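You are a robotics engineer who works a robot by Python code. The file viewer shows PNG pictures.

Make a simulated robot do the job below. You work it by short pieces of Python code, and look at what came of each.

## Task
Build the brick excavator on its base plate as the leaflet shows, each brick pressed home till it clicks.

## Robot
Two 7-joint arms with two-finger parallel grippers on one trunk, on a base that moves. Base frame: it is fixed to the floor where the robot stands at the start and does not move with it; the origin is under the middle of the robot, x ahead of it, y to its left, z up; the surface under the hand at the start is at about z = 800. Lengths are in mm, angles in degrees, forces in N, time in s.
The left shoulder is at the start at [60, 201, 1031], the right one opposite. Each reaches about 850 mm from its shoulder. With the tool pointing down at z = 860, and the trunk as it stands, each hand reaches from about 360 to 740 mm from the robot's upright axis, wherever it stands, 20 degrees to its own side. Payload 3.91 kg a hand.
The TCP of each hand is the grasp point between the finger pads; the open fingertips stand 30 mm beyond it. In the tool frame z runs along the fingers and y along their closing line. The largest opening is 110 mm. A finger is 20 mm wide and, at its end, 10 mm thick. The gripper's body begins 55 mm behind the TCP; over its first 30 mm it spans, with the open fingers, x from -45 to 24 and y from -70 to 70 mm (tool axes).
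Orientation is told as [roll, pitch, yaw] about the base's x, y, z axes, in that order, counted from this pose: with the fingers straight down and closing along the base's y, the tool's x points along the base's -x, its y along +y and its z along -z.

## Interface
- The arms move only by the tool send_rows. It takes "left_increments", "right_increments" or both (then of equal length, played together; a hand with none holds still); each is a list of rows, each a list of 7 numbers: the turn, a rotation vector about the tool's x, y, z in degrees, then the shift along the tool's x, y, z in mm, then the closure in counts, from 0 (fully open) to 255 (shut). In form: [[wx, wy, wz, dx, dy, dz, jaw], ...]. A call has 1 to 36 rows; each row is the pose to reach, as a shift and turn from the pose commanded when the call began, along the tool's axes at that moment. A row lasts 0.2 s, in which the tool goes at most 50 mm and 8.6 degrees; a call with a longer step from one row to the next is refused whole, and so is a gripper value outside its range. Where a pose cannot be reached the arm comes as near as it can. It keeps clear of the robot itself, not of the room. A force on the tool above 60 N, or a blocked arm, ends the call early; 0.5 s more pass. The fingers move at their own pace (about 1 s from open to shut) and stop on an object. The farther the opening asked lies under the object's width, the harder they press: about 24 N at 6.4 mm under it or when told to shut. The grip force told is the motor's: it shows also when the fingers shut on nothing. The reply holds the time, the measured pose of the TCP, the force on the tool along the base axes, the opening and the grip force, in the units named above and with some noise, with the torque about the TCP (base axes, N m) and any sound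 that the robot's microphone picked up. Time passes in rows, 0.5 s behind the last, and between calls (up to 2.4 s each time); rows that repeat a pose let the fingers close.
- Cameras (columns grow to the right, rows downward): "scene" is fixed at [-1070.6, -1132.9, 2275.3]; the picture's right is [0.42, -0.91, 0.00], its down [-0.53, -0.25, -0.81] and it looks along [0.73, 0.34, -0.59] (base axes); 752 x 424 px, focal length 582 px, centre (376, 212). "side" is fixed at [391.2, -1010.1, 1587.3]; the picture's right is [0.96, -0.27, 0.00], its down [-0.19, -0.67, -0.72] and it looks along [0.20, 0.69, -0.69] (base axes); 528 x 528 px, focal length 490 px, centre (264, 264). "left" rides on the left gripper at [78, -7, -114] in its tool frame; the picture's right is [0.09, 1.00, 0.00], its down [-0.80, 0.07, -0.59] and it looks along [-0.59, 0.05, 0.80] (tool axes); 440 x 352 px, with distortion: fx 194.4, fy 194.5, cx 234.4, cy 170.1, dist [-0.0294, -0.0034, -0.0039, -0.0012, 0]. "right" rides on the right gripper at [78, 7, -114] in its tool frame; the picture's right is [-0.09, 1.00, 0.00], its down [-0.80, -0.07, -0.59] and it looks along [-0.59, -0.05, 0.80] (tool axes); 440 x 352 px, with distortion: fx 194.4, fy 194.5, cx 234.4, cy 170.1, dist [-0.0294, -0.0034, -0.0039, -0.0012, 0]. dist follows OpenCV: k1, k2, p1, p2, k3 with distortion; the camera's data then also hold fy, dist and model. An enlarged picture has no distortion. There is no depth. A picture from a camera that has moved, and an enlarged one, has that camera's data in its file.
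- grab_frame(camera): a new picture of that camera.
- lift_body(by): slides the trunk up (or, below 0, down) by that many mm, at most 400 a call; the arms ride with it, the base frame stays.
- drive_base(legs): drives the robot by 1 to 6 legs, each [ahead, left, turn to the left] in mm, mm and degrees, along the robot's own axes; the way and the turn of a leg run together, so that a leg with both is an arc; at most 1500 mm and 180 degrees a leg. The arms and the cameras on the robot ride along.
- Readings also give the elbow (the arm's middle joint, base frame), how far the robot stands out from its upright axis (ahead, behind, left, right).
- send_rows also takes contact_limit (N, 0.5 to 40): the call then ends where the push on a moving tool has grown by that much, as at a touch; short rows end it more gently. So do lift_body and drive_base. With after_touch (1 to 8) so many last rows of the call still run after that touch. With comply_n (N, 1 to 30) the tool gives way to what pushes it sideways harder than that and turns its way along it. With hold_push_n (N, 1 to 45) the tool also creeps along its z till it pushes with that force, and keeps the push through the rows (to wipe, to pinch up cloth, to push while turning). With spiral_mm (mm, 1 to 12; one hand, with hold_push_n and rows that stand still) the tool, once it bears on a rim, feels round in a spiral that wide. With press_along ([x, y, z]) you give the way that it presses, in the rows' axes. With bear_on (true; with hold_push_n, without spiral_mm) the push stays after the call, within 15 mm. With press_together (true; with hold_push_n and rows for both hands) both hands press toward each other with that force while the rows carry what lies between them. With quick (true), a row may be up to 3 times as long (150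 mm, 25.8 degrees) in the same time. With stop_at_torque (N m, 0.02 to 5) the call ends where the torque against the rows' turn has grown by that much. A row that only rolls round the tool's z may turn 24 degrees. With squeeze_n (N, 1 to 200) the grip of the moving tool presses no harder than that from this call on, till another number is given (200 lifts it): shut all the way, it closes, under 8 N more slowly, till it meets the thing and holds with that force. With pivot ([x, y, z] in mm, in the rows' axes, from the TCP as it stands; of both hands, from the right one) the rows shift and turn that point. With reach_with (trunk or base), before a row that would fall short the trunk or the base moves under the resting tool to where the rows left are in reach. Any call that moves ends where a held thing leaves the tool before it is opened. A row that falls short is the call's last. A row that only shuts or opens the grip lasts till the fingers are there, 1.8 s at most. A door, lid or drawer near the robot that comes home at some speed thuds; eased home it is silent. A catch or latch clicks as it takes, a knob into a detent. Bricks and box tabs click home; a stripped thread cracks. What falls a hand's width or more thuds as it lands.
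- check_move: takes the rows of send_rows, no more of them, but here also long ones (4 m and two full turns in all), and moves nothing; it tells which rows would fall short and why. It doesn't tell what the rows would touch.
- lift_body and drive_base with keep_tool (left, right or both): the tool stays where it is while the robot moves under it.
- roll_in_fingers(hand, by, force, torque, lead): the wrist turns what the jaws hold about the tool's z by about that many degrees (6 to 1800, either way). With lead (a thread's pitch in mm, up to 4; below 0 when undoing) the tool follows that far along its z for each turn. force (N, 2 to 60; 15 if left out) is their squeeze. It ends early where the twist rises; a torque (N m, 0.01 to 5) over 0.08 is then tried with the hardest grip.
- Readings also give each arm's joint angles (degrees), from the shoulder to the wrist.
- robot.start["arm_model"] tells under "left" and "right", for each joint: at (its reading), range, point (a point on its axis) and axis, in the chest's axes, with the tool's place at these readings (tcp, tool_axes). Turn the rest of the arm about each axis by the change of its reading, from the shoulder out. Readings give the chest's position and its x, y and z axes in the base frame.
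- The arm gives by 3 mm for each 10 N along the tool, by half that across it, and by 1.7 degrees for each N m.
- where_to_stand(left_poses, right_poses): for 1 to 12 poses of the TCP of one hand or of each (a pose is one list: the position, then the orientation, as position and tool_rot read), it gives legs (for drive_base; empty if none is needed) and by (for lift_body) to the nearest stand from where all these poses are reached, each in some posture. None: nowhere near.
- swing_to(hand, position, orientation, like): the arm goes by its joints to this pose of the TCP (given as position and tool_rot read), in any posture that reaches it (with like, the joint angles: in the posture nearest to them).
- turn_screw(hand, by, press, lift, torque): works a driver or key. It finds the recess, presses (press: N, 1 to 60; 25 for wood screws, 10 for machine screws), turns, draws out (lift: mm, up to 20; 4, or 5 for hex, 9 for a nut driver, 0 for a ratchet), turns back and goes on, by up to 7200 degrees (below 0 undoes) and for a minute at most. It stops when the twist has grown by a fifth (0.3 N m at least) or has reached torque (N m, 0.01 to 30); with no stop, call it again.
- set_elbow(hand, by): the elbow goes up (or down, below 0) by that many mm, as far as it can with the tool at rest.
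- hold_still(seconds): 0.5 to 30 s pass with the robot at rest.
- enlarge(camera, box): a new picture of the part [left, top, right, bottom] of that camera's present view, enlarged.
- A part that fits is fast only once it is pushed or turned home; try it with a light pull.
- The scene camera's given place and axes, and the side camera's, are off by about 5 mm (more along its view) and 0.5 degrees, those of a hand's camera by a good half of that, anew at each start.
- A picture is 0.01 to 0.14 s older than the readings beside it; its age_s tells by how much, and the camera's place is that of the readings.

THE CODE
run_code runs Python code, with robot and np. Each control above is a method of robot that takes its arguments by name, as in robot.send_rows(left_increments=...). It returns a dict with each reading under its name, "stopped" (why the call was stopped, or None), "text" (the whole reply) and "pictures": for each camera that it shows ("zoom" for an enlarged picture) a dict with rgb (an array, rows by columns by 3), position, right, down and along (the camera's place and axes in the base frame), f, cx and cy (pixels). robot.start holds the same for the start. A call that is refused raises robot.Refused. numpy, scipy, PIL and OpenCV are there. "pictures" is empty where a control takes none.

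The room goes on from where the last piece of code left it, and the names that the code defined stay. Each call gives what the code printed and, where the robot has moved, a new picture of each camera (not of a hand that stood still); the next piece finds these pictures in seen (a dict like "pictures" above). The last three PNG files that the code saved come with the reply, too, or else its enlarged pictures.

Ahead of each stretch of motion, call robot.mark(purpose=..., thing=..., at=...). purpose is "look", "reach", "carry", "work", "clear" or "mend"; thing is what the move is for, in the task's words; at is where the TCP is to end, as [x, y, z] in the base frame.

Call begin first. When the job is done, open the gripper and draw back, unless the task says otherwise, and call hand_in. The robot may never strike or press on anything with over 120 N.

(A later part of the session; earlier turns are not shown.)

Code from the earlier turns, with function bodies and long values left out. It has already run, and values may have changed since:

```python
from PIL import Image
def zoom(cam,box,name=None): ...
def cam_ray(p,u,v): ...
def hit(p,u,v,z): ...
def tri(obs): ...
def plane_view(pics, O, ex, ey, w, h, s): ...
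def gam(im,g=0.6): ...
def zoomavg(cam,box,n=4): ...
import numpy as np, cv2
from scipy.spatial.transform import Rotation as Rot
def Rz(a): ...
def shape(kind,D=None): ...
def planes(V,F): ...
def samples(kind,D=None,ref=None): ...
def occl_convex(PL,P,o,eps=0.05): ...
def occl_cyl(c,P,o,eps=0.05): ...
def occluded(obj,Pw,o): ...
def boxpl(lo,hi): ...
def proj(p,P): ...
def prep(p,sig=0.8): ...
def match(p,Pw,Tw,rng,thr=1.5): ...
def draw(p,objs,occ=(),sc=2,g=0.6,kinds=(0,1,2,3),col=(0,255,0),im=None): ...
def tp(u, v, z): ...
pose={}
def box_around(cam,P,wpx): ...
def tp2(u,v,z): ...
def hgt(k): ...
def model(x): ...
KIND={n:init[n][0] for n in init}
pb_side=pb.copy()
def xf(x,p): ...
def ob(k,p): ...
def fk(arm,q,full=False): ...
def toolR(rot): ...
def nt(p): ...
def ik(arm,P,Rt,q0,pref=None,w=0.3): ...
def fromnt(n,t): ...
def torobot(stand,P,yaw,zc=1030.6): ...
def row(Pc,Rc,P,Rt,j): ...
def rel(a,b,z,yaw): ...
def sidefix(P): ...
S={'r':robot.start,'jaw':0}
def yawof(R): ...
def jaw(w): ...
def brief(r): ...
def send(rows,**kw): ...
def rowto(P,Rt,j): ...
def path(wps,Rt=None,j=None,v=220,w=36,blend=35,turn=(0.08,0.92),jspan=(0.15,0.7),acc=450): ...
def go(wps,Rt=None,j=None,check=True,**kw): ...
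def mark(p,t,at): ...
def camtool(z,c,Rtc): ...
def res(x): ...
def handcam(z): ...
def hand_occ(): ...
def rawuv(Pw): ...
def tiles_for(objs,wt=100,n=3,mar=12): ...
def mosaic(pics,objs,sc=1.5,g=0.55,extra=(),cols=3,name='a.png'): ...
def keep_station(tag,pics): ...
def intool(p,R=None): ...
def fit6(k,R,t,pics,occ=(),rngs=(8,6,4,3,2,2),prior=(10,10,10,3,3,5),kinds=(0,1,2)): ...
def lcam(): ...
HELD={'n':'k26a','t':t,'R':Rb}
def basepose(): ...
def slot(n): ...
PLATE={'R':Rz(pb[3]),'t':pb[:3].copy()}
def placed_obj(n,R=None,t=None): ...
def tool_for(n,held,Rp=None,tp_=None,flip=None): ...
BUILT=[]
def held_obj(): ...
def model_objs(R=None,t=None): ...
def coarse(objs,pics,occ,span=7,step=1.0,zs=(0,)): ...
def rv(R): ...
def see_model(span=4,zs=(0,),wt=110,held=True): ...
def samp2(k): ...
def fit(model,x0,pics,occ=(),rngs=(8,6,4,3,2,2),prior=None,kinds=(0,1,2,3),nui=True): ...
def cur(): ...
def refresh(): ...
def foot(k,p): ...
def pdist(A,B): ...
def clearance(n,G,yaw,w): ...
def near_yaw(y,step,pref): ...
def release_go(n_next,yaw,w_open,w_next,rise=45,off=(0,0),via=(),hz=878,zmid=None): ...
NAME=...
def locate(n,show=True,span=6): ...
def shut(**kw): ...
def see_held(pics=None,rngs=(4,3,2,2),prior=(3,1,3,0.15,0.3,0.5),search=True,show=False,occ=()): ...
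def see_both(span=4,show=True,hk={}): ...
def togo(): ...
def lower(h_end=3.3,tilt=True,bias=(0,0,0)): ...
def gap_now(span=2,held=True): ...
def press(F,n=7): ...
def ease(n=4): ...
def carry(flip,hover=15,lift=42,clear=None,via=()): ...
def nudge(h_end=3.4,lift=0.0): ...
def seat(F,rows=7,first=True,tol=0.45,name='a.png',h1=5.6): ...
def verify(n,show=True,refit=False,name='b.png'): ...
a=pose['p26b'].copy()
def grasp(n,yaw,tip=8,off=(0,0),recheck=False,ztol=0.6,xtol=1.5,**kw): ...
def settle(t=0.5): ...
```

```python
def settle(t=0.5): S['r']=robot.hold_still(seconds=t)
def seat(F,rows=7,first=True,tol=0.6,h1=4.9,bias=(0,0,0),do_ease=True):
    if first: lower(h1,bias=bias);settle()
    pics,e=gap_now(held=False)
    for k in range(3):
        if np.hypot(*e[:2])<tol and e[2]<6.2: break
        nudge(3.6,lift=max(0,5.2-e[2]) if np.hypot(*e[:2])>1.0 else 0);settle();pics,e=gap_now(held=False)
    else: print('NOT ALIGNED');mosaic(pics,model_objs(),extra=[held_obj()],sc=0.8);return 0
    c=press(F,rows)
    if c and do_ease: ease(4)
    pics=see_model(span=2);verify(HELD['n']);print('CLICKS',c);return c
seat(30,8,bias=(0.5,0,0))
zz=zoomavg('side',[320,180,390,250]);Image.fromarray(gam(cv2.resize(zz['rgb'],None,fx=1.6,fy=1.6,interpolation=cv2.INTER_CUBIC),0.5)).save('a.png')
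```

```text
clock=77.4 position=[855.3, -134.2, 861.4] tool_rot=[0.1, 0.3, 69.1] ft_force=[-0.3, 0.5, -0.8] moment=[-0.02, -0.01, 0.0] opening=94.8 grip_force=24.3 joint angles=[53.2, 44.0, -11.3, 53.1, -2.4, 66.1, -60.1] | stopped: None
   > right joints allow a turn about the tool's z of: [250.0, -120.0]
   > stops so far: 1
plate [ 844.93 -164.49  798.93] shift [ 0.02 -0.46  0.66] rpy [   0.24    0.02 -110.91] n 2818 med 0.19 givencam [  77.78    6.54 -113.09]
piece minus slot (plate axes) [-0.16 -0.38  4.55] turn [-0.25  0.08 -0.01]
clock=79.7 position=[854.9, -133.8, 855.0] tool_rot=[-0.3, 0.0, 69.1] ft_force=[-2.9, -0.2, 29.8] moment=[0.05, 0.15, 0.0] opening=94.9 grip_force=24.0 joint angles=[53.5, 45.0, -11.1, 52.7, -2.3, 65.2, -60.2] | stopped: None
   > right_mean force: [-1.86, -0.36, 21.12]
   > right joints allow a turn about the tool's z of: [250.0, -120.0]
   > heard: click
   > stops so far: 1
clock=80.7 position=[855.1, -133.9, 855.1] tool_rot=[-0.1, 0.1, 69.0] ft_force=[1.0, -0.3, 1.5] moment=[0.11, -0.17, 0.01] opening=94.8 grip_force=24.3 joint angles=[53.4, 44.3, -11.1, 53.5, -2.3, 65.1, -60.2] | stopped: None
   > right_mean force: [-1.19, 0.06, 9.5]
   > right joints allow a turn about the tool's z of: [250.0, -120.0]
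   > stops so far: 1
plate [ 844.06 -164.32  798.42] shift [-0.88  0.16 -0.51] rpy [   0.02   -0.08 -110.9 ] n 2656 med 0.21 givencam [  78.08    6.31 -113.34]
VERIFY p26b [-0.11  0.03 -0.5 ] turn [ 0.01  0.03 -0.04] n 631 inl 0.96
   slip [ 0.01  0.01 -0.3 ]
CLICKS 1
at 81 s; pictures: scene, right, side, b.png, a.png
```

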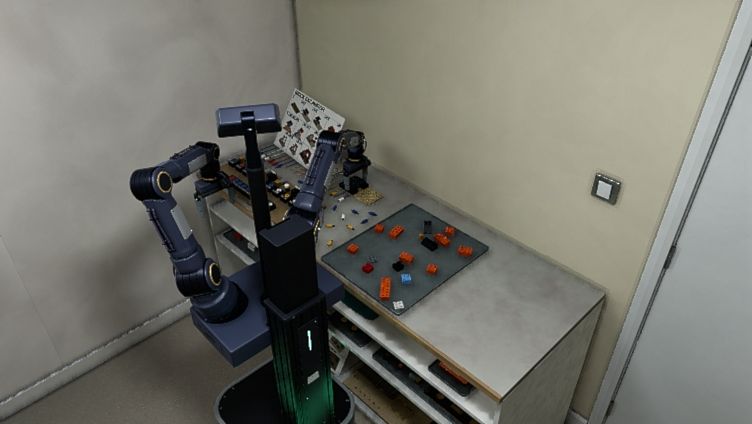

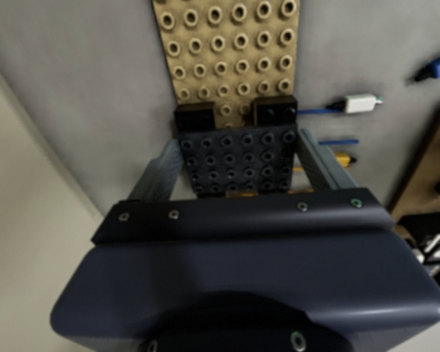

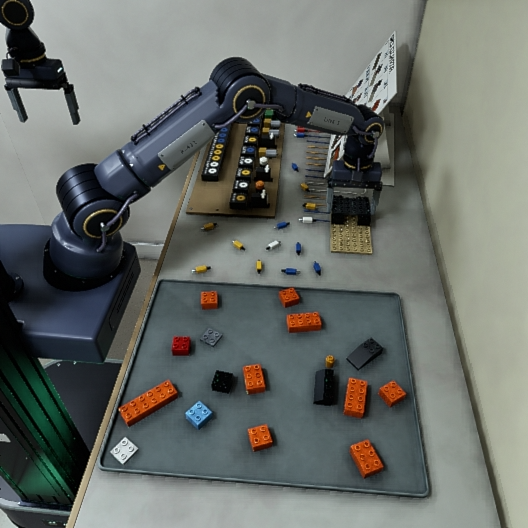

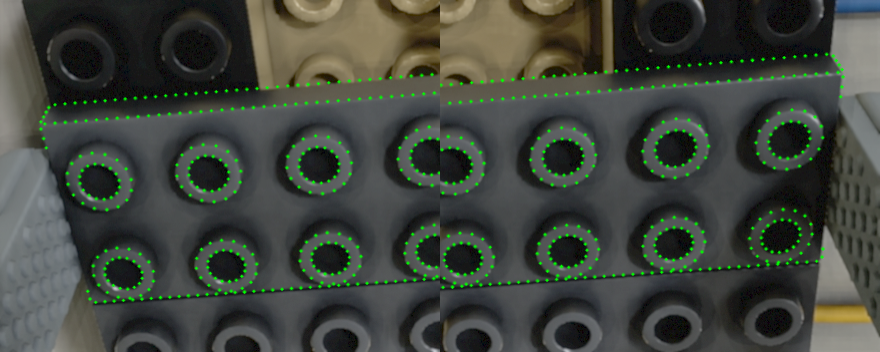

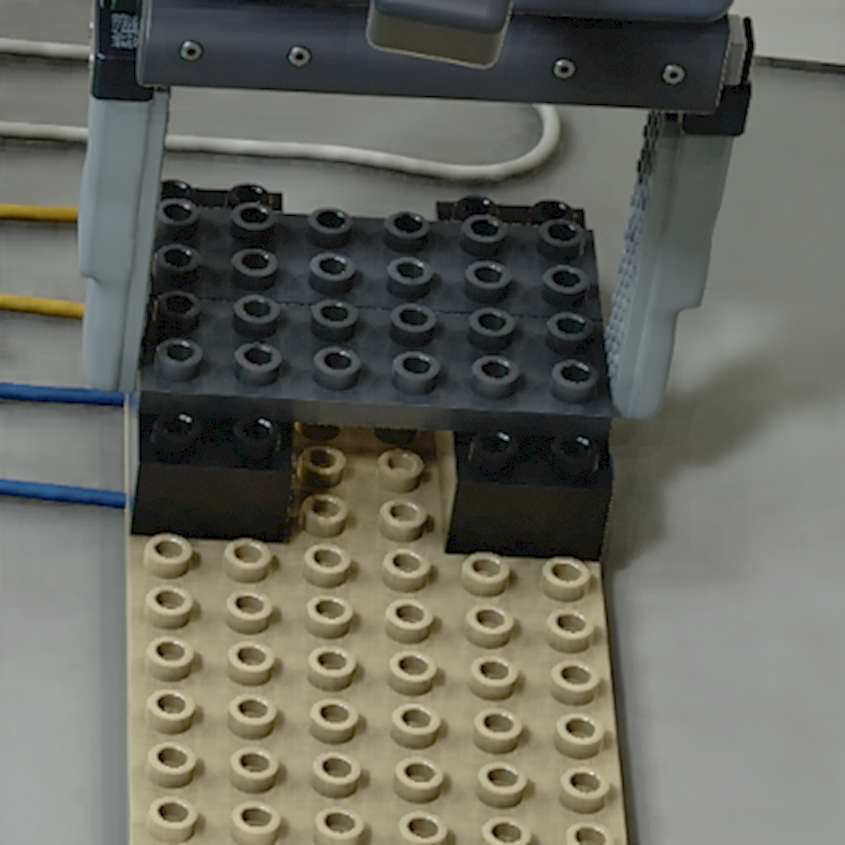

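```python
def fetch(n,yaw,w_open,w_next,tip,flip,off=(0,0),rise=45,hz=876,hover=15,recheck=False,zmid=None,clear=None):
    p0=pose[n].copy();release_go(n,yaw,w_open,w_next,rise=rise,hz=hz,zmid=zmid,off=Rz(p0[3])[:2,:2]@np.array(off,float));settle();inf=locate(n,show=False)
    if inf['inl']<0.8 or np.linalg.norm((pose[n]-p0)[:2])>7 or inf['n']<100:
        locate(n);print('CHECK THE PIECE');return False
    grasp(n,yaw+pose[n][3]-p0[3],tip=tip,off=off,recheck=recheck)
    w=S['r']['right_opening'];print('grip',w)
    carry(flip,hover=hover,clear=clear);settle();see_both();return True
fetch('o24a',pose['o24a'][3]+90,110,78,8.5,68)
```

```text
clock=81.5 position=[855.1, -133.9, 855.0] tool_rot=[0.0, 0.1, 69.0] ft_force=[0.2, 0.8, 0.7] moment=[-0.04, 0.01, 0.02] opening=109.8 grip_force=0.0 joint angles=[53.4, 44.4, -11.1, 53.3, -2.3, 65.2, -60.2] | stopped: None
   > right_mean force: [-0.14, 0.06, 0.29]
   > right joints allow a turn about the tool's z of: [250.0, -120.0]
   > stops so far: 1
clock=84.7 position=[631.9, -427.5, 877.3] tool_rot=[0.1, 0.0, 80.4] ft_force=[-0.6, 0.1, 0.1] moment=[0.02, 0.01, 0.01] opening=78.8 grip_force=0.1 joint angles=[89.6, 15.6, -13.8, 100.8, 11.2, 44.8, -121.0] | stopped: None
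   > right joints allow a turn about the tool's z of: [330.0, -60.0]
   > stops so far: 1
o24a at [ 632.43 -426.93  802.35   -9.52] moved [ 0.28  1.23  0.35 -0.02] n 405 med 0.16 inl 0.94 nui [ 0.03 -0.04 -0.05 -0.07]
clock=86.7 position=[633.5, -429.9, 841.8] tool_rot=[0.0, 0.0, 80.3] ft_force=[0.2, -0.3, -1.0] moment=[-0.03, 0.01, 0.01] opening=78.8 grip_force=0.1 joint angles=[90.3, 20.7, -12.8, 101.0, 13.2, 39.7, -122.3] | stopped: None
   > right joints allow a turn about the tool's z of: [330.0, -70.0]
   > stops so far: 1
piece in tool [-2.07  0.   39.67] [ 0.06  0.02 -0.1 ]
clock=88.0 position=[633.1, -429.8, 841.6] tool_rot=[0.1, 0.1, 80.3] ft_force=[-0.4, -0.1, 1.7] moment=[-0.02, -0.04, 0.0] opening=62.6 grip_force=24.5 joint angles=[90.2, 20.7, -12.8, 101.0, 13.1, 39.7, -122.1] | stopped: None
   > right_mean force: [0.1, -0.07, 0.43]
   > right joints allow a turn about the tool's z of: [330.0, -70.0]
   > stops so far: 1
grip 62.6
clock=91.7 position=[863.3, -105.2, 884.4] tool_rot=[-0.4, 0.0, 69.4] ft_force=[0.5, 0.3, -0.4] moment=[0.02, -0.02, -0.01] opening=62.6 grip_force=24.1 joint angles=[50.0, 45.1, -12.2, 47.5, -2.3, 70.5, -58.0] | stopped: None
   > right joints allow a turn about the tool's z of: [250.0, -120.0]
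   > stops so far: 1
held [-0.1  -0.13 38.63] shift [ 1.97 -0.13 -1.04] tilt [ 0.17  0.03 -0.11] n 633 med 0.22 inl 0.96 nui [ 0.01 -0.    0.06  0.23]
plate [ 843.46 -165.04  798.45] shift [-0.6  -0.72  0.03] rpy [   0.29   -0.14 -110.99] n 4095 med 0.25 givencam [  77.42    6.54 -112.57]
to go [-0.36 -2.22 14.83] [-0.23  0.16  0.55]
at 92 s; pictures: scene, right, side, b.png, a.png
```

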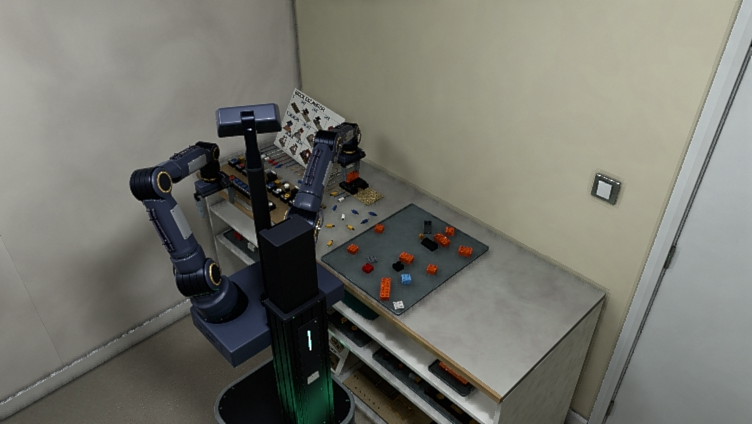

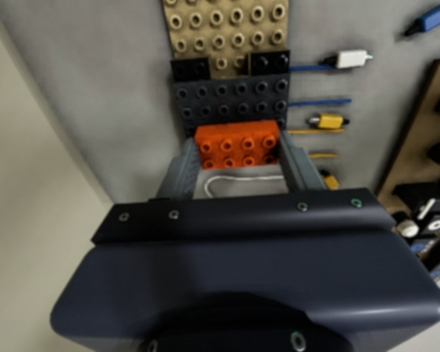

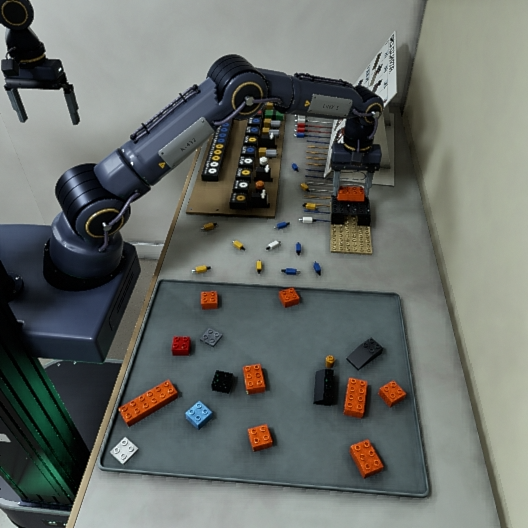

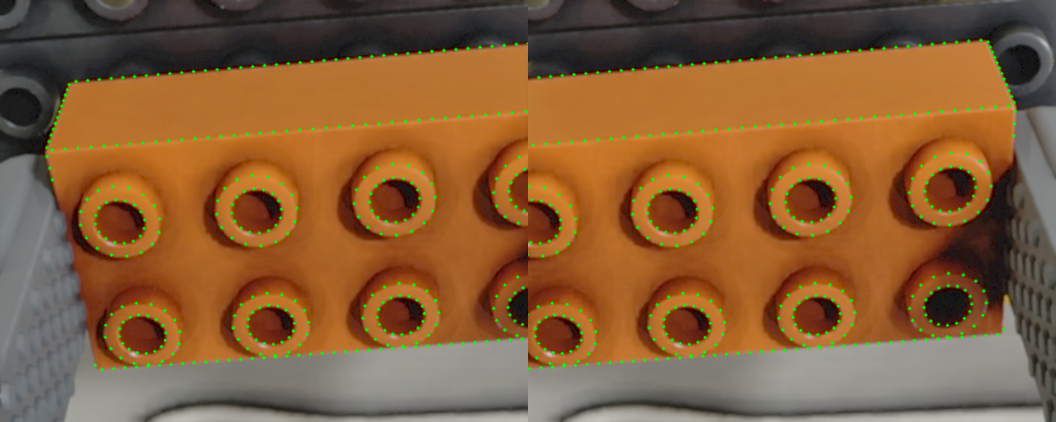

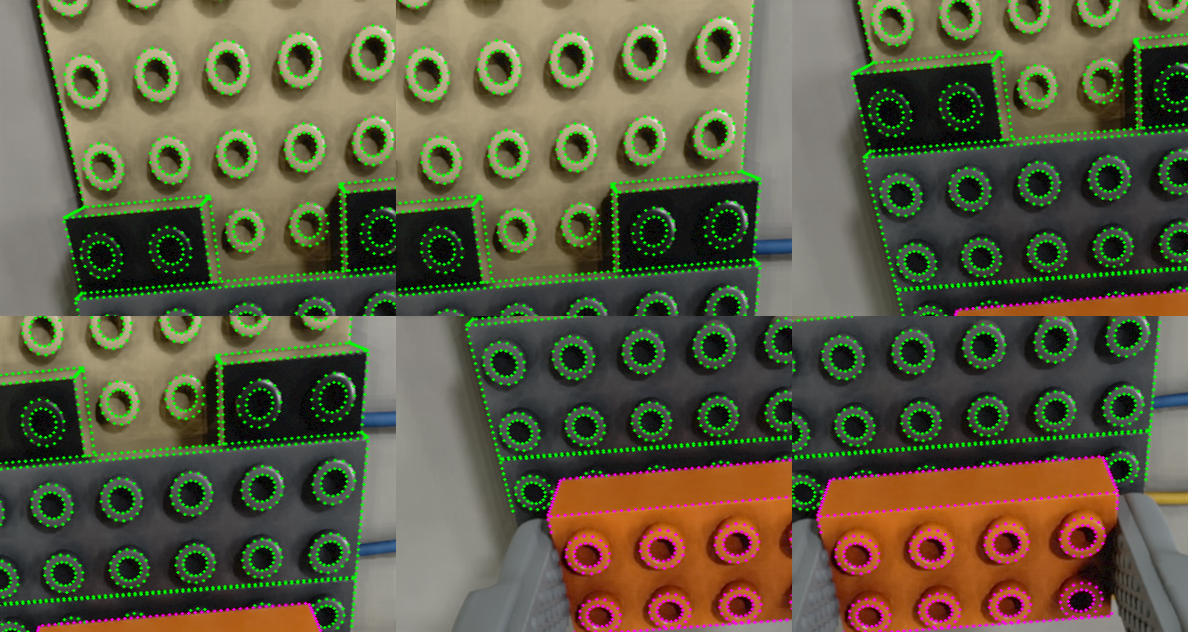

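```python
def grasp(n,yaw,tip=8,off=(0,0),recheck=False,ztol=0.6,xtol=1.5,**kw):
    """off: TCP offset in the piece's own axes"""
    p=pose[n];G=np.r_[p[:2]+Rz(p[3])[:2,:2]@np.array(off,float),p[2]+30+tip];P,Rc=cur();Rt=toolR([0,0,yaw]);mark('reach',NAME[n],G)
    rows=path([np.r_[G[:2],(P[2]+G[2])/2+5],G],Rt,blend=12,v=90,turn=(0,0.55),acc=200);send(rows);pre=[];t=Rt.T@(p[:3]-G);Rb=Rt.T@Rz(p[3]);d=np.zeros(3)
    if recheck:
        settle();locate(n,show=False,span=2);p=pose[n];G=np.r_[p[:2]+Rz(p[3])[:2,:2]@np.array(off,float),p[2]+30+tip];P,Rc=cur();dd=Rc.T@(G-P);print('left to go',dd)
        if abs(dd[2])>ztol or abs(dd[0])>xtol: d=dd;pre=[np.r_[0,0,0,d,S['jaw']]]
        t=intool(p)[0]-d
    HELD.clear();HELD['n']=n;t[1]=0;HELD.update(t=t,R=np.round(Rb),Rn=np.round(Rb))
    return send(pre+[np.r_[0,0,0,d,255]],**kw)
def brief(r):
    print(' t',r.get('clock'),'P',r['right_position'],'rot',r['right_tool_rot'],'F',r['right_ft_force'],'M',r['right_moment'],'open',r['right_opening'],r['right_grip_force'],'J',[round(v) for v in r['right_joint angles']],('STOP '+r['stopped']) if r['stopped'] else '')
    skip=('clock','left_','right_','right joints allow','trunk t','robot x','stands','chest','stops so far','stopped in')
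    for l in r['text'].split('\n'):
        if l.strip() and not l.startswith(skip): print('   >',l)
c=seat(31,7)
if c and abs(verify('o24a',show=False)[2])<0.9:
    fetch('o24b',pose['o24b'][3]+90,78,76,8.5,68,rise=42,hover=30)
```

```text
t 93.3 P [867.5, -104.7, 873.3] rot [0.1, 0.3, 68.9] F [-0.2, 0.0, 0.9] M [-0.01, -0.02, -0.01] open 62.6 24.1 J [50, 47, -12, 46, -2, 71, -58] 
plate [ 845.41 -164.32  798.14] shift [ 1.95  0.72 -0.31] rpy [   0.28   -0.05 -111.02] n 3703 med 0.26 givencam [  78.08    6.73 -113.44]
piece minus slot (plate axes) [0.57 0.03 5.11] turn [-0.3   0.2   0.01]
 t 95.4 P [867.8, -105.0, 869.1] rot [-0.3, 0.0, 68.8] F [-3.6, -1.0, 29.3] M [0.0, 0.21, 0.04] open 62.7 24.2 J [51, 48, -12, 46, -2, 70, -58] 
   > heard: click
 t 96.4 P [869.0, -104.5, 867.9] rot [-0.2, 0.2, 68.9] F [0.3, -0.4, 0.9] M [0.08, -0.11, -0.02] open 62.8 23.5 J [51, 47, -12, 46, -2, 70, -58] 
plate [ 845.83 -164.49  799.38] shift [ 0.42 -0.16  1.24] rpy [   0.14   -0.27 -110.94] n 3376 med 0.25 givencam [  78.04    7.16 -113.68]
VERIFY o24a [-0.21  0.05 -0.31] turn [-0.17  0.01  0.02] n 1221 inl 0.97
   slip [ 0.03  0.08 -1.  ]
CLICKS 1
VERIFY o24a [-0.21  0.05 -0.32] turn [-0.17  0.01  0.02] n 1217 inl 0.97
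   slip [-0.  0.  0.]
 t 97.2 P [868.1, -105.0, 868.5] rot [-0.1, 0.2, 68.9] F [0.4, -0.3, 0.9] M [-0.01, -0.03, 0.0] open 78.5 0.1 J [51, 47, -12, 46, -2, 70, -58] 
 t 102.9 P [660.8, -612.8, 875.2] rot [-0.3, 0.2, -30.3] F [0.1, 0.1, 0.0] M [0.0, 0.01, -0.02] open 76.6 0.1 J [102, 39, -29, 63, 31, 66, -32] 
o24b at [ 665.2  -613.04  802.83 -119.87] moved [ 0.97 -0.44  0.83  0.16] n 402 med 0.19 inl 0.96 nui [ 0.02 -0.03 -0.14  0.04]
 t 104.7 P [664.9, -612.9, 842.0] rot [0.2, 0.0, -30.3] F [-0.7, 0.3, 0.0] M [0.0, -0.06, 0.01] open 76.6 0.1 J [102, 42, -28, 63, 32, 63, -33] 
 t 106.5 P [665.2, -611.3, 841.8] rot [0.0, 0.3, -30.0] F [0.0, -0.5, -0.3] M [0.01, -0.02, -0.02] open 62.8 24.4 J [102, 42, -28, 63, 32, 63, -33] 
grip 62.8
 t 112.7 P [857.2, -136.7, 898.8] rot [-0.4, -0.1, 68.7] F [-1.4, 0.4, 1.3] M [0.0, 0.04, 0.0] open 62.8 24.7 J [52, 41, -11, 52, -3, 70, -60] 
held [ 0.09 -0.13 39.42] shift [ 0.09 -0.13  0.92] tilt [ 0.14 -0.09 -0.22] n 618 med 0.25 inl 0.97 nui [ 0.02 -0.   -0.07  0.09]
plate [ 844.99 -165.39  797.64] shift [-0.84 -0.9  -1.74] rpy [   0.27    0.05 -111.01] n 4467 med 0.26 givencam [  77.35    7.14 -113.49]
to go [-0.54  1.14 29.91] [-0.14  0.09  0.01]
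at 113 s; pictures: scene, right, side, b.png, a.png
```

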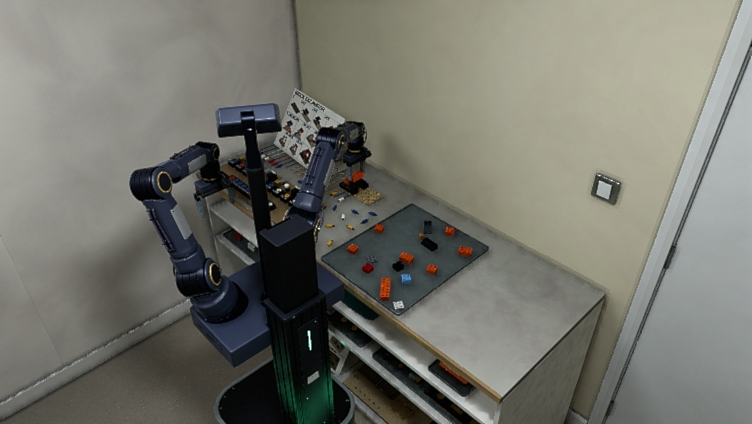

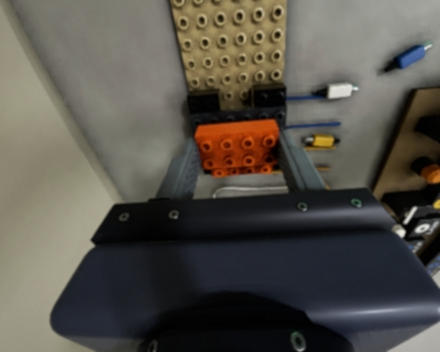

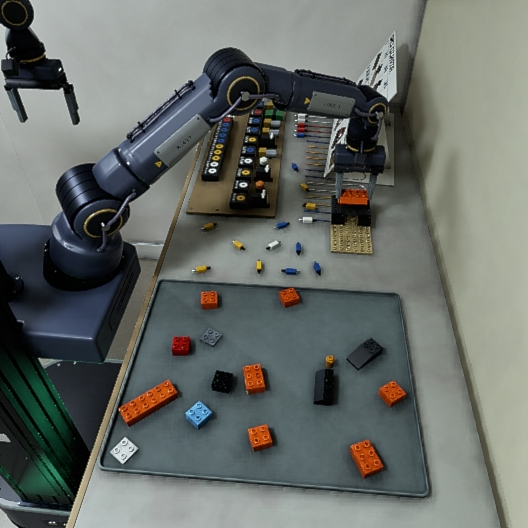

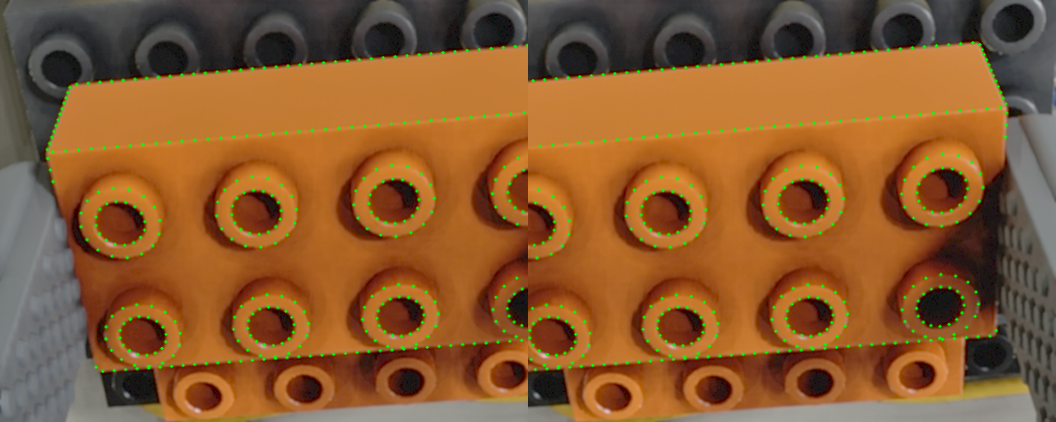

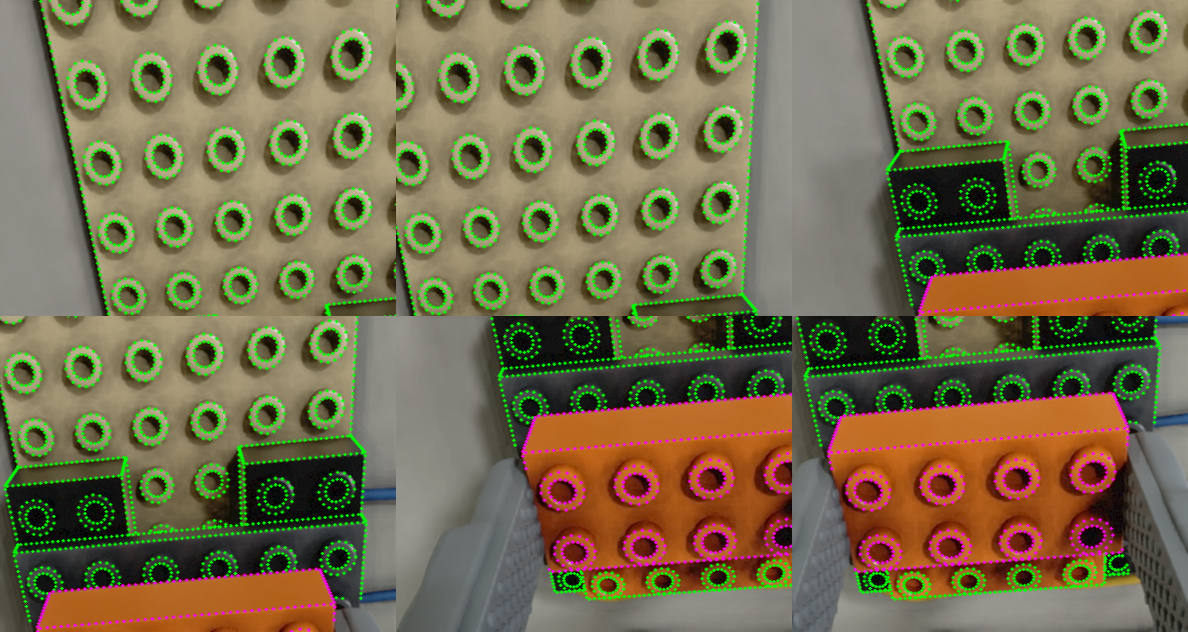

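```python
def lower(h_end=4.9,bias=(0,0,0),side=None,h_side=13):
    n=HELD['n'];P,Rc=cur();Pt,Rt=tool_for(n,HELD,flip=yawof(Rc))
    if KIND[n][0]=='round': Rt=Rc
    else:
        w=rv(Rc.T@Rt);w[:2]=np.clip(w[:2],-0.5,0.5)*0.7;Rt=Rc@Rot.from_rotvec(w,degrees=True).as_matrix()
    Pt=placed_obj(n)[2]-Rt@HELD['t']+PLATE['R']@np.array(bias,float)
    d=Rc.T@(Pt-P);w=rv(Rc.T@Rt);up=Rc.T@PLATE['R'][:,2];h0=-d@up;lat=d+up*h0;mark('work',NAME[n],Pt)
    if side is None:
        rows=[np.r_[w*f,lat*f-up*(h0-h_end)*g,S['jaw']] for f,g in ((0.45,0.2),(0.9,0.5),(1,0.8),(1,1))]
    else:
        s=Rc.T@PLATE['R']@np.array(side,float)
        rows=[np.r_[w*f,(lat+s*k)*f-up*(h0-h),S['jaw']] for f,k,h in ((0.6,1,h0-1.5),(1,1,h0-5),(1,1,(h0-5+h_side)/2),(1,0.8,h_side),(1,0.3,(h_side+h_end)/2),(1,0,h_end))]
    return send(rows)
lower(4.9,bias=(0.1,0,0),side=(2,0,0));settle()
c=seat(31,7,first=False)
zz=zoomavg('side',[315,170,395,250]);Image.fromarray(gam(cv2.resize(zz['rgb'],None,fx=1.4,fy=1.4,interpolation=cv2.INTER_CUBIC),0.6)).save('a.png')
```

```text
t 114.8 P [856.4, -136.9, 874.4] rot [-0.4, -0.1, 68.7] F [-1.2, -0.6, -0.2] M [0.03, 0.01, 0.02] open 62.8 24.2 J [53, 43, -11, 53, -2, 67, -60] 
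plate [ 844.64 -165.04  799.79] shift [-0.35  0.35  2.15] rpy [   0.19    0.01 -111.03] n 3167 med 0.24 givencam [  76.86    7.55 -113.35]
piece minus slot (plate axes) [0.74 0.34 3.09] turn [ 0.09 -0.23  0.01]
 t 115.8 P [857.8, -134.1, 874.9] rot [-0.4, -0.1, 68.7] F [1.5, -0.3, -0.1] M [0.0, 0.01, 0.0] open 62.8 23.9 J [53, 43, -11, 53, -3, 67, -60] 
plate [ 846.07 -164.72  799.31] shift [ 1.43  0.32 -0.49] rpy [   0.17    0.14 -110.95] n 3224 med 0.22 givencam [  78.58    7.15 -113.59]
piece minus slot (plate axes) [-0.15 -0.12  4.43] turn [ 0.02 -0.23  0.01]
 t 118.0 P [855.2, -134.9, 869.6] rot [-0.5, -0.2, 68.9] F [-4.2, -1.5, 29.4] M [0.0, 0.25, 0.03] open 62.6 23.9 J [53, 44, -11, 53, -2, 66, -60] 
   > heard: click
 t 119.0 P [855.8, -134.8, 869.0] rot [-0.6, -0.1, 68.8] F [1.0, 0.3, 1.0] M [0.08, -0.17, -0.01] open 62.5 24.2 J [53, 43, -11, 54, -2, 66, -60] 
plate [ 844.75 -164.65  799.21] shift [-1.32  0.07 -0.1 ] rpy [   0.17   -0.02 -110.91] n 2977 med 0.2 givencam [  77.47    6.65 -113.2 ]
VERIFY o24b [-0.27  0.04 -0.67] turn [-0.05  0.02 -0.06] n 612 inl 0.96
   slip [ 0.14  0.1  -0.96]
CLICKS 1
at 119 s; pictures: scene, right, side, b.png, a.png
```

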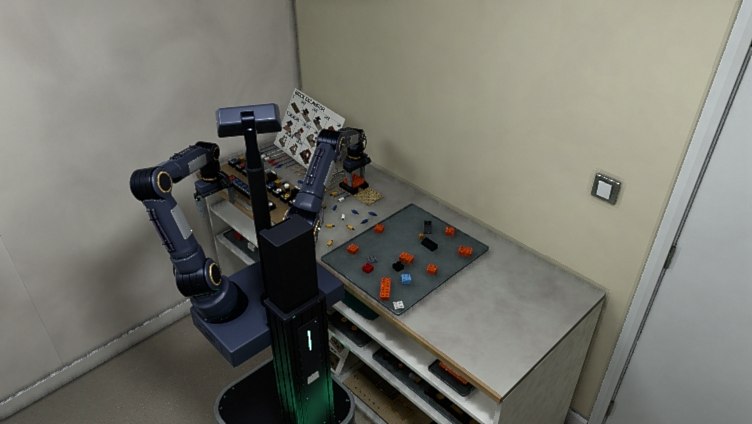

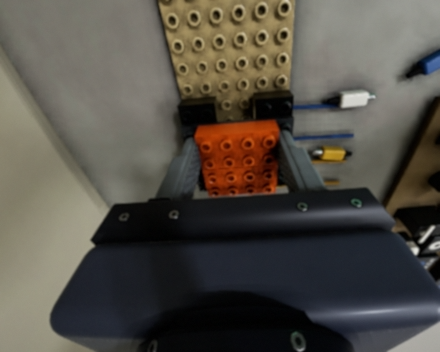

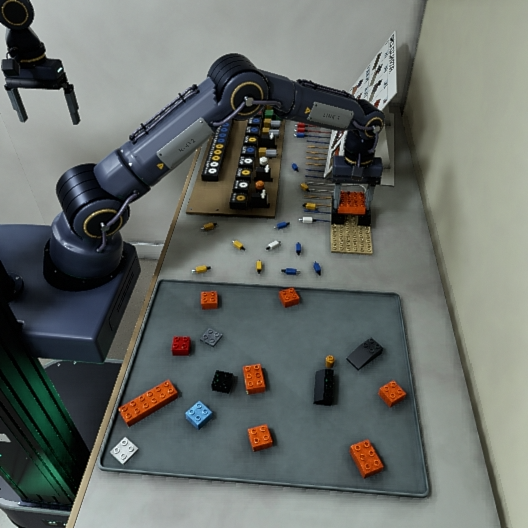

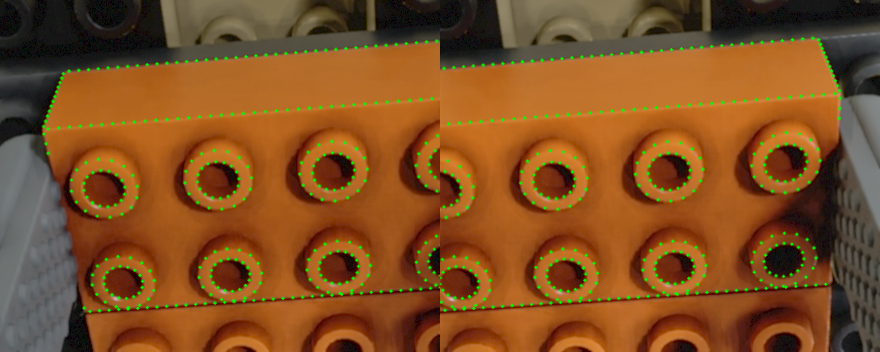

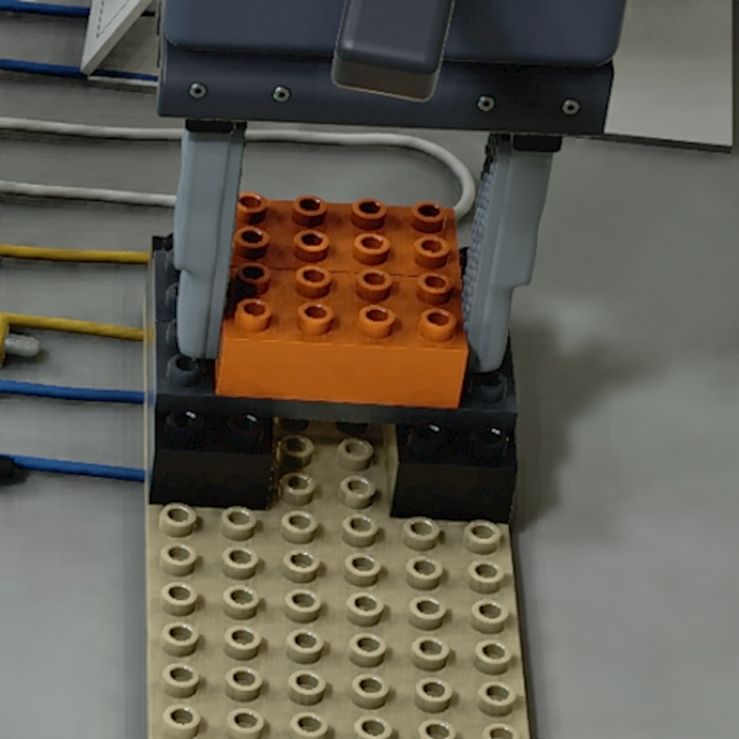

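```python
fetch('blue',pose['blue'][3]+90,76,44,8.5,-21,rise=42)
```

```text
t 119.8 P [856.8, -134.9, 868.4] rot [-0.2, 0.2, 68.8] F [-0.3, 0.4, 0.1] M [0.01, 0.03, 0.02] open 76.6 0.0 J [53, 43, -11, 53, -2, 66, -60] 
 t 124.6 P [393.9, -573.1, 878.2] rot [0.0, 0.6, 31.3] F [-0.1, 0.6, 0.8] M [-0.01, -0.01, 0.0] open 43.6 0.0 J [116, 22, -36, 109, 40, 49, -137] 
blue at [ 394.93 -570.36  802.46  -58.75] moved [0.59 1.31 0.46 0.01] n 235 med 0.15 inl 0.97 nui [-0.02 -0.03 -0.07 -0.07]
 t 126.6 P [396.4, -571.2, 841.5] rot [0.1, -0.3, 31.3] F [0.2, -1.1, -0.3] M [-0.01, -0.04, 0.0] open 43.6 0.0 J [118, 27, -32, 109, 46, 45, -141] 
 t 127.6 P [396.1, -570.9, 841.8] rot [0.2, -0.2, 31.3] F [-0.2, 0.0, -0.1] M [0.0, -0.03, -0.01] open 30.6 24.1 J [117, 27, -32, 109, 46, 45, -141] 
grip 30.6
 t 132.3 P [841.0, -130.8, 904.4] rot [-0.2, -0.4, -20.8] F [0.1, 0.5, -0.6] M [0.0, -0.01, 0.0] open 30.6 23.7 J [45, 39, -24, 57, 6, 68, 26] 
held [ 1.1  -0.11 40.09] shift [ 1.1  -0.11  1.59] tilt [0.   0.06 0.04] n 198 med 0.21 inl 0.94 nui [ 0.01 -0.01 -0.09  0.1 ]
plate [ 845.42 -165.84  799.06] shift [ 0.67 -1.2  -0.14] rpy [  -0.05    0.03 -110.87] n 4042 med 0.28 givencam [  77.34    7.13 -113.03]
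to go [-0.98  0.62 13.72] [-0.2   0.44  0.11]
at 133 s; pictures: scene, right, side, b.png, a.png
```

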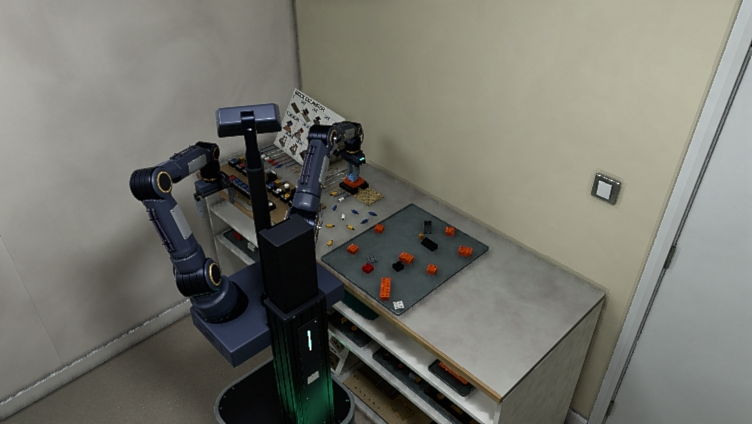

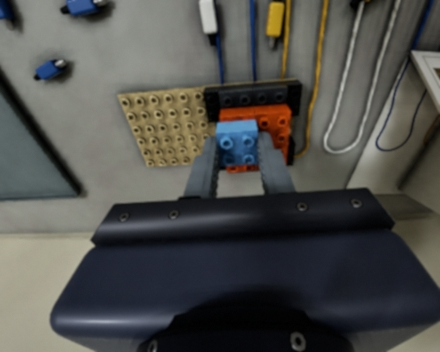

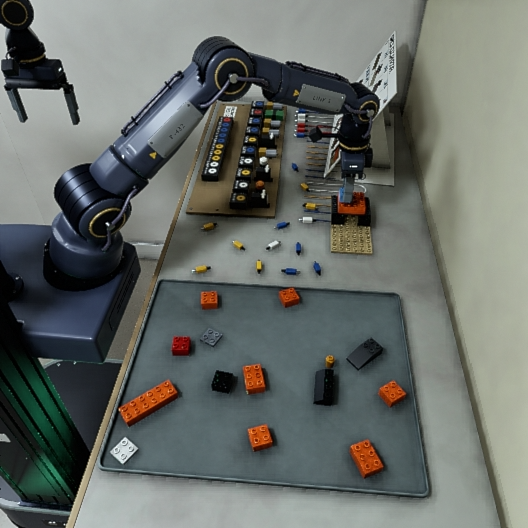

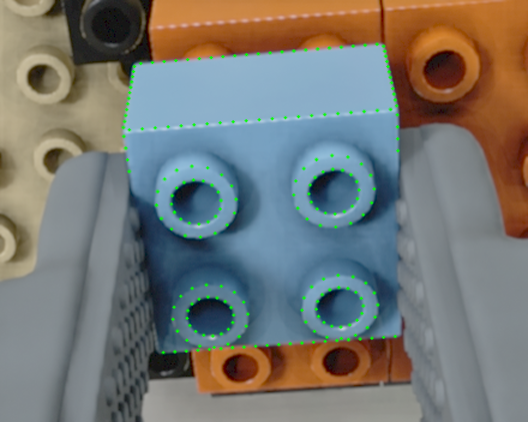

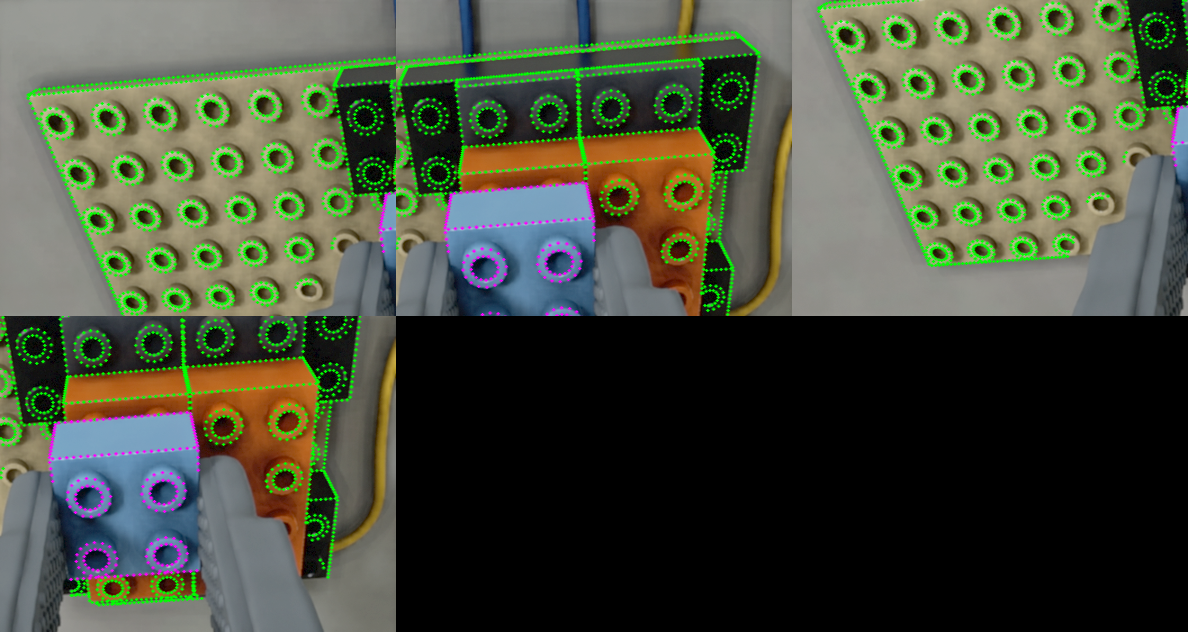

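```python
def seat(F,rows=6,first=True,tol=0.7,h1=4.9,bias=(0,0,0),side=None,do_ease=True):
    if first: lower(h1,bias=bias,side=side);settle()
    pics,e=gap_now(held=False)
    for k in range(3):
        if np.hypot(*e[:2])<tol and e[2]<6.5 or (np.hypot(*e[:2])<0.95 and e[2]<3.6): break
        nudge(min(3.6,e[2]),lift=max(0,5.2-e[2]) if np.hypot(*e[:2])>1.0 else 0);settle();pics,e=gap_now(held=False)
    else: print('NOT ALIGNED');mosaic(pics,model_objs(),extra=[held_obj()],sc=0.8);return False
    c=press(F,rows)
    if c and do_ease: ease(4)
    pics=see_model(span=2);e=verify(HELD['n'],name='c.png');print('CLICKS',c);return bool(c) and e[2]<0.8
if seat(20):
    fetch('o22a',pose['o22a'][3],42,40,9.5,-21,off=(3,0),rise=42,hover=30)
```

```text
t 133.9 P [842.0, -130.7, 895.8] rot [0.0, 0.0, -21.3] F [0.9, -0.5, 0.2] M [0.05, -0.01, 0.0] open 30.6 23.7 J [45, 40, -24, 57, 6, 67, 26] 
plate [ 845.58 -165.23  799.63] shift [0.16 0.61 0.57] rpy [  -0.09    0.02 -110.86] n 5805 med 0.27 givencam [  77.93    6.98 -113.  ]
piece minus slot (plate axes) [ 0.69 -0.81  4.8 ] turn [ 0.02  0.08 -0.39]
 t 135.0 P [843.4, -129.7, 894.1] rot [0.0, 0.0, -20.8] F [-0.1, -0.1, 0.7] M [0.04, 0.02, -0.02] open 30.6 24.1 J [46, 40, -24, 57, 6, 68, 26] 
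plate [ 844.99 -165.56  799.37] shift [-0.59 -0.33 -0.27] rpy [  -0.06    0.02 -110.9 ] n 5707 med 0.28 givencam [  77.98    7.13 -113.5 ]
piece minus slot (plate axes) [-1.09  0.28  3.55] turn [-0.05  0.02  0.12]
 t 136.4 P [842.2, -130.8, 894.1] rot [0.0, 0.0, -20.8] F [0.1, 0.1, -0.2] M [0.02, 0.0, 0.01] open 30.6 24.6 J [45, 40, -24, 57, 6, 67, 26] 
plate [ 845.87 -166.08  799.15] shift [ 0.88 -0.52 -0.21] rpy [  -0.      0.05 -110.83] n 5712 med 0.27 givencam [  77.53    6.92 -113.65]
piece minus slot (plate axes) [ 0.04 -0.53  3.56] turn [-0.06  0.02  0.11]
 t 138.2 P [842.2, -130.3, 893.4] rot [0.0, -0.5, -20.8] F [-3.3, -0.6, 19.4] M [-0.15, -0.03, -0.07] open 30.6 23.8 J [45, 40, -24, 57, 6, 67, 26] 
plate [ 844.93 -165.68  799.33] shift [-0.94  0.41  0.18] rpy [  -0.06   -0.   -110.88] n 5694 med 0.27 givencam [  78.41    6.88 -113.65]
VERIFY blue [-0.03 -0.98  3.9 ] turn [ 0.06 -0.02  0.07] n 200 inl 0.92
   slip [ 0.46 -0.02 -0.84]
CLICKS 0
at 138 s; pictures: scene, right, side, c.png
```

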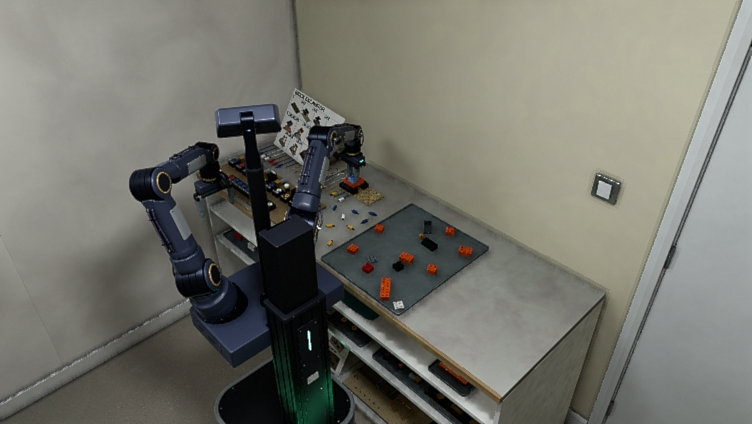

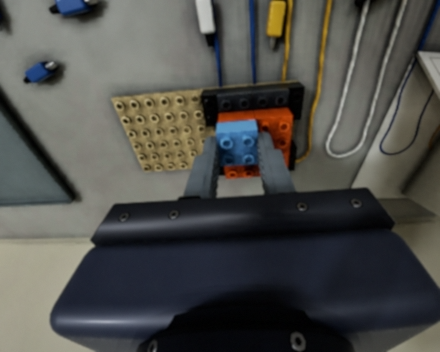

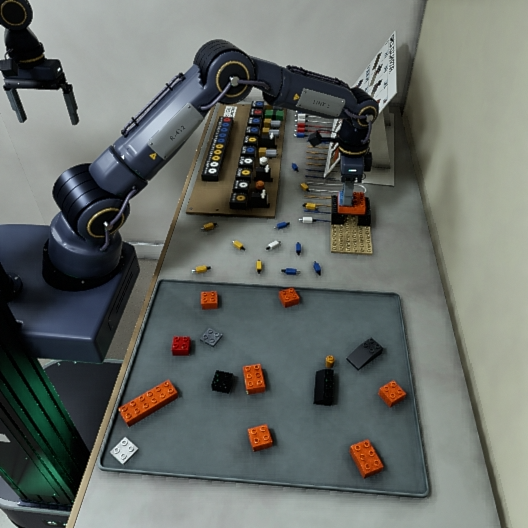

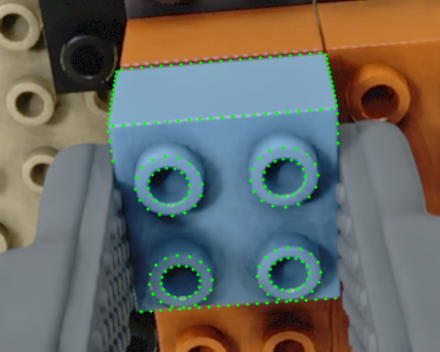

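```python
SIDE={'R':Rz(pb_side[3]),'t':pb_side[:3].copy()}   # the plate in the side camera's own frame
def side_as_world(z):
    Q=PLATE['R']@SIDE['R'].T;q={k:v for k,v in z.items()}
    q.update(position=PLATE['t']+Q@(np.array(z['position'])-SIDE['t']),right=Q@z['right'],down=Q@z['down'],along=Q@z['along']);return q
def arm_occ():
    P,Rt=cur();return hand_occ()+[(boxpl((-60,-80,-330),(60,80,-53)),Rt,P),(boxpl((50,-25,-150),(105,35,-95)),Rt,P)]
def see_side(held=True,span=3,hand=True):
    c=SIDE['t']+SIDE['R']@[-10,0,45];z=zoomavg('side',box_around('side',c,88),4)
    Q=SIDE['R']@PLATE['R'].T;tos=lambda o:(o[0],Q@o[1],SIDE['t']+Q@(o[2]-PLATE['t']))
    occ=[tos(o) for o in (arm_occ() if hand else [])+([held_obj()] if held else [])];R,t=SIDE['R'],SIDE['t']
    if span: t=t+coarse(model_objs(R,t),[z],occ,span=span,step=0.75)
    def md(x): return model_objs(Rot.from_rotvec(x[3:],degrees=True).as_matrix()@R,t+x[:3])
    x,inf=fit(md,np.zeros(6),[z],occ=occ,rngs=(3,2,2,1.5),prior=(3,3,0.5,0.3,0.3,1),kinds=(0,1,2));o=md(x)[0];SIDE.update(R=o[1],t=o[2])
    q=side_as_world(z);q['occ']=arm_occ() if hand else [];q['inf']=inf;return q
def joint(show=True,name='b.png',span=2):
    pics=see_model(span=span);sp=see_side();o=held_obj();hp=tiles_for([o],wt=80,mar=7,n=4);oth=model_objs();best=None;P,Rt=cur()
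    kinds=(0,1,2,3) if o[0][0]!='round' else (0,1,2,4);ray=o[2]+[0,0,15]-hp[0]['position'];ray/=np.linalg.norm(ray)
    for s in (0,-1.2,1.2):
        o2,inf=fit6(o[0],o[1],o[2]+s*ray,hp+[sp],occ=oth,rngs=(3,2,2,1.5),prior=(2,2,2,0.3,0.3,0.4),kinds=kinds);sc=inf['inl']*inf['n']-inf['med']*50
        if best is None or sc>best[0]: best=(sc,o2,inf)
    _,o2,inf=best;t,Rb=intool(o2[2],o2[1]);dt=t-HELD['t'];HELD.update(t=t,R=Rb)
    k,R,t=placed_obj(HELD['n']);e=PLATE['R'].T@(o2[2]-t);dR=R.T@o2[1];a=np.degrees(np.arctan2(dR[1,0],dR[0,0]));dR=dR@Rz(-90*np.round(a/90))
    print('JOINT piece minus slot',e,'turn',rv(dR),'held',HELD['t'],'d',dt,'inl',round(inf['inl'],2),'side inl',round(sp['inf']['inl'],2))
    if show:
        u,v=proj(sp,o2[2]+[0,0,5]);im=draw(sp,[o2],occ=oth,sc=4,col=(255,0,255),kinds=kinds);im=draw(sp,oth,occ=[o2],sc=4,im=im)
        u=int(np.clip(u*4-330,0,im.shape[1]-660));v=int(np.clip(v*4-264,0,im.shape[0]-528))
        Image.fromarray(np.hstack([im[v:v+528,u:u+660],cv2.resize(draw(hp[0],[o2],occ=oth,sc=1.5,kinds=kinds),(660,528))])).save(name)
    return e
see_side(span=6);print(SIDE['t']-pb_side[:3],Rot.from_matrix(SIDE['R']).as_euler('xyz',degrees=True))
e=joint()
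```

```text
[ 0.38  2.29 -0.84] [   0.16    0.11 -111.16]
plate [ 844.93 -165.67  799.35] shift [-0.01  0.    0.02] rpy [  -0.06   -0.   -110.88] n 5665 med 0.27 givencam [  78.41    6.88 -113.65]
JOINT piece minus slot [-0.05 -0.73  3.54] turn [0.57 0.02 0.12] held [ 1.32 -0.1  39.6 ] d [-0.24  0.02  0.34] inl 0.9 side inl 0.95
at 138 s; pictures: b.png
```

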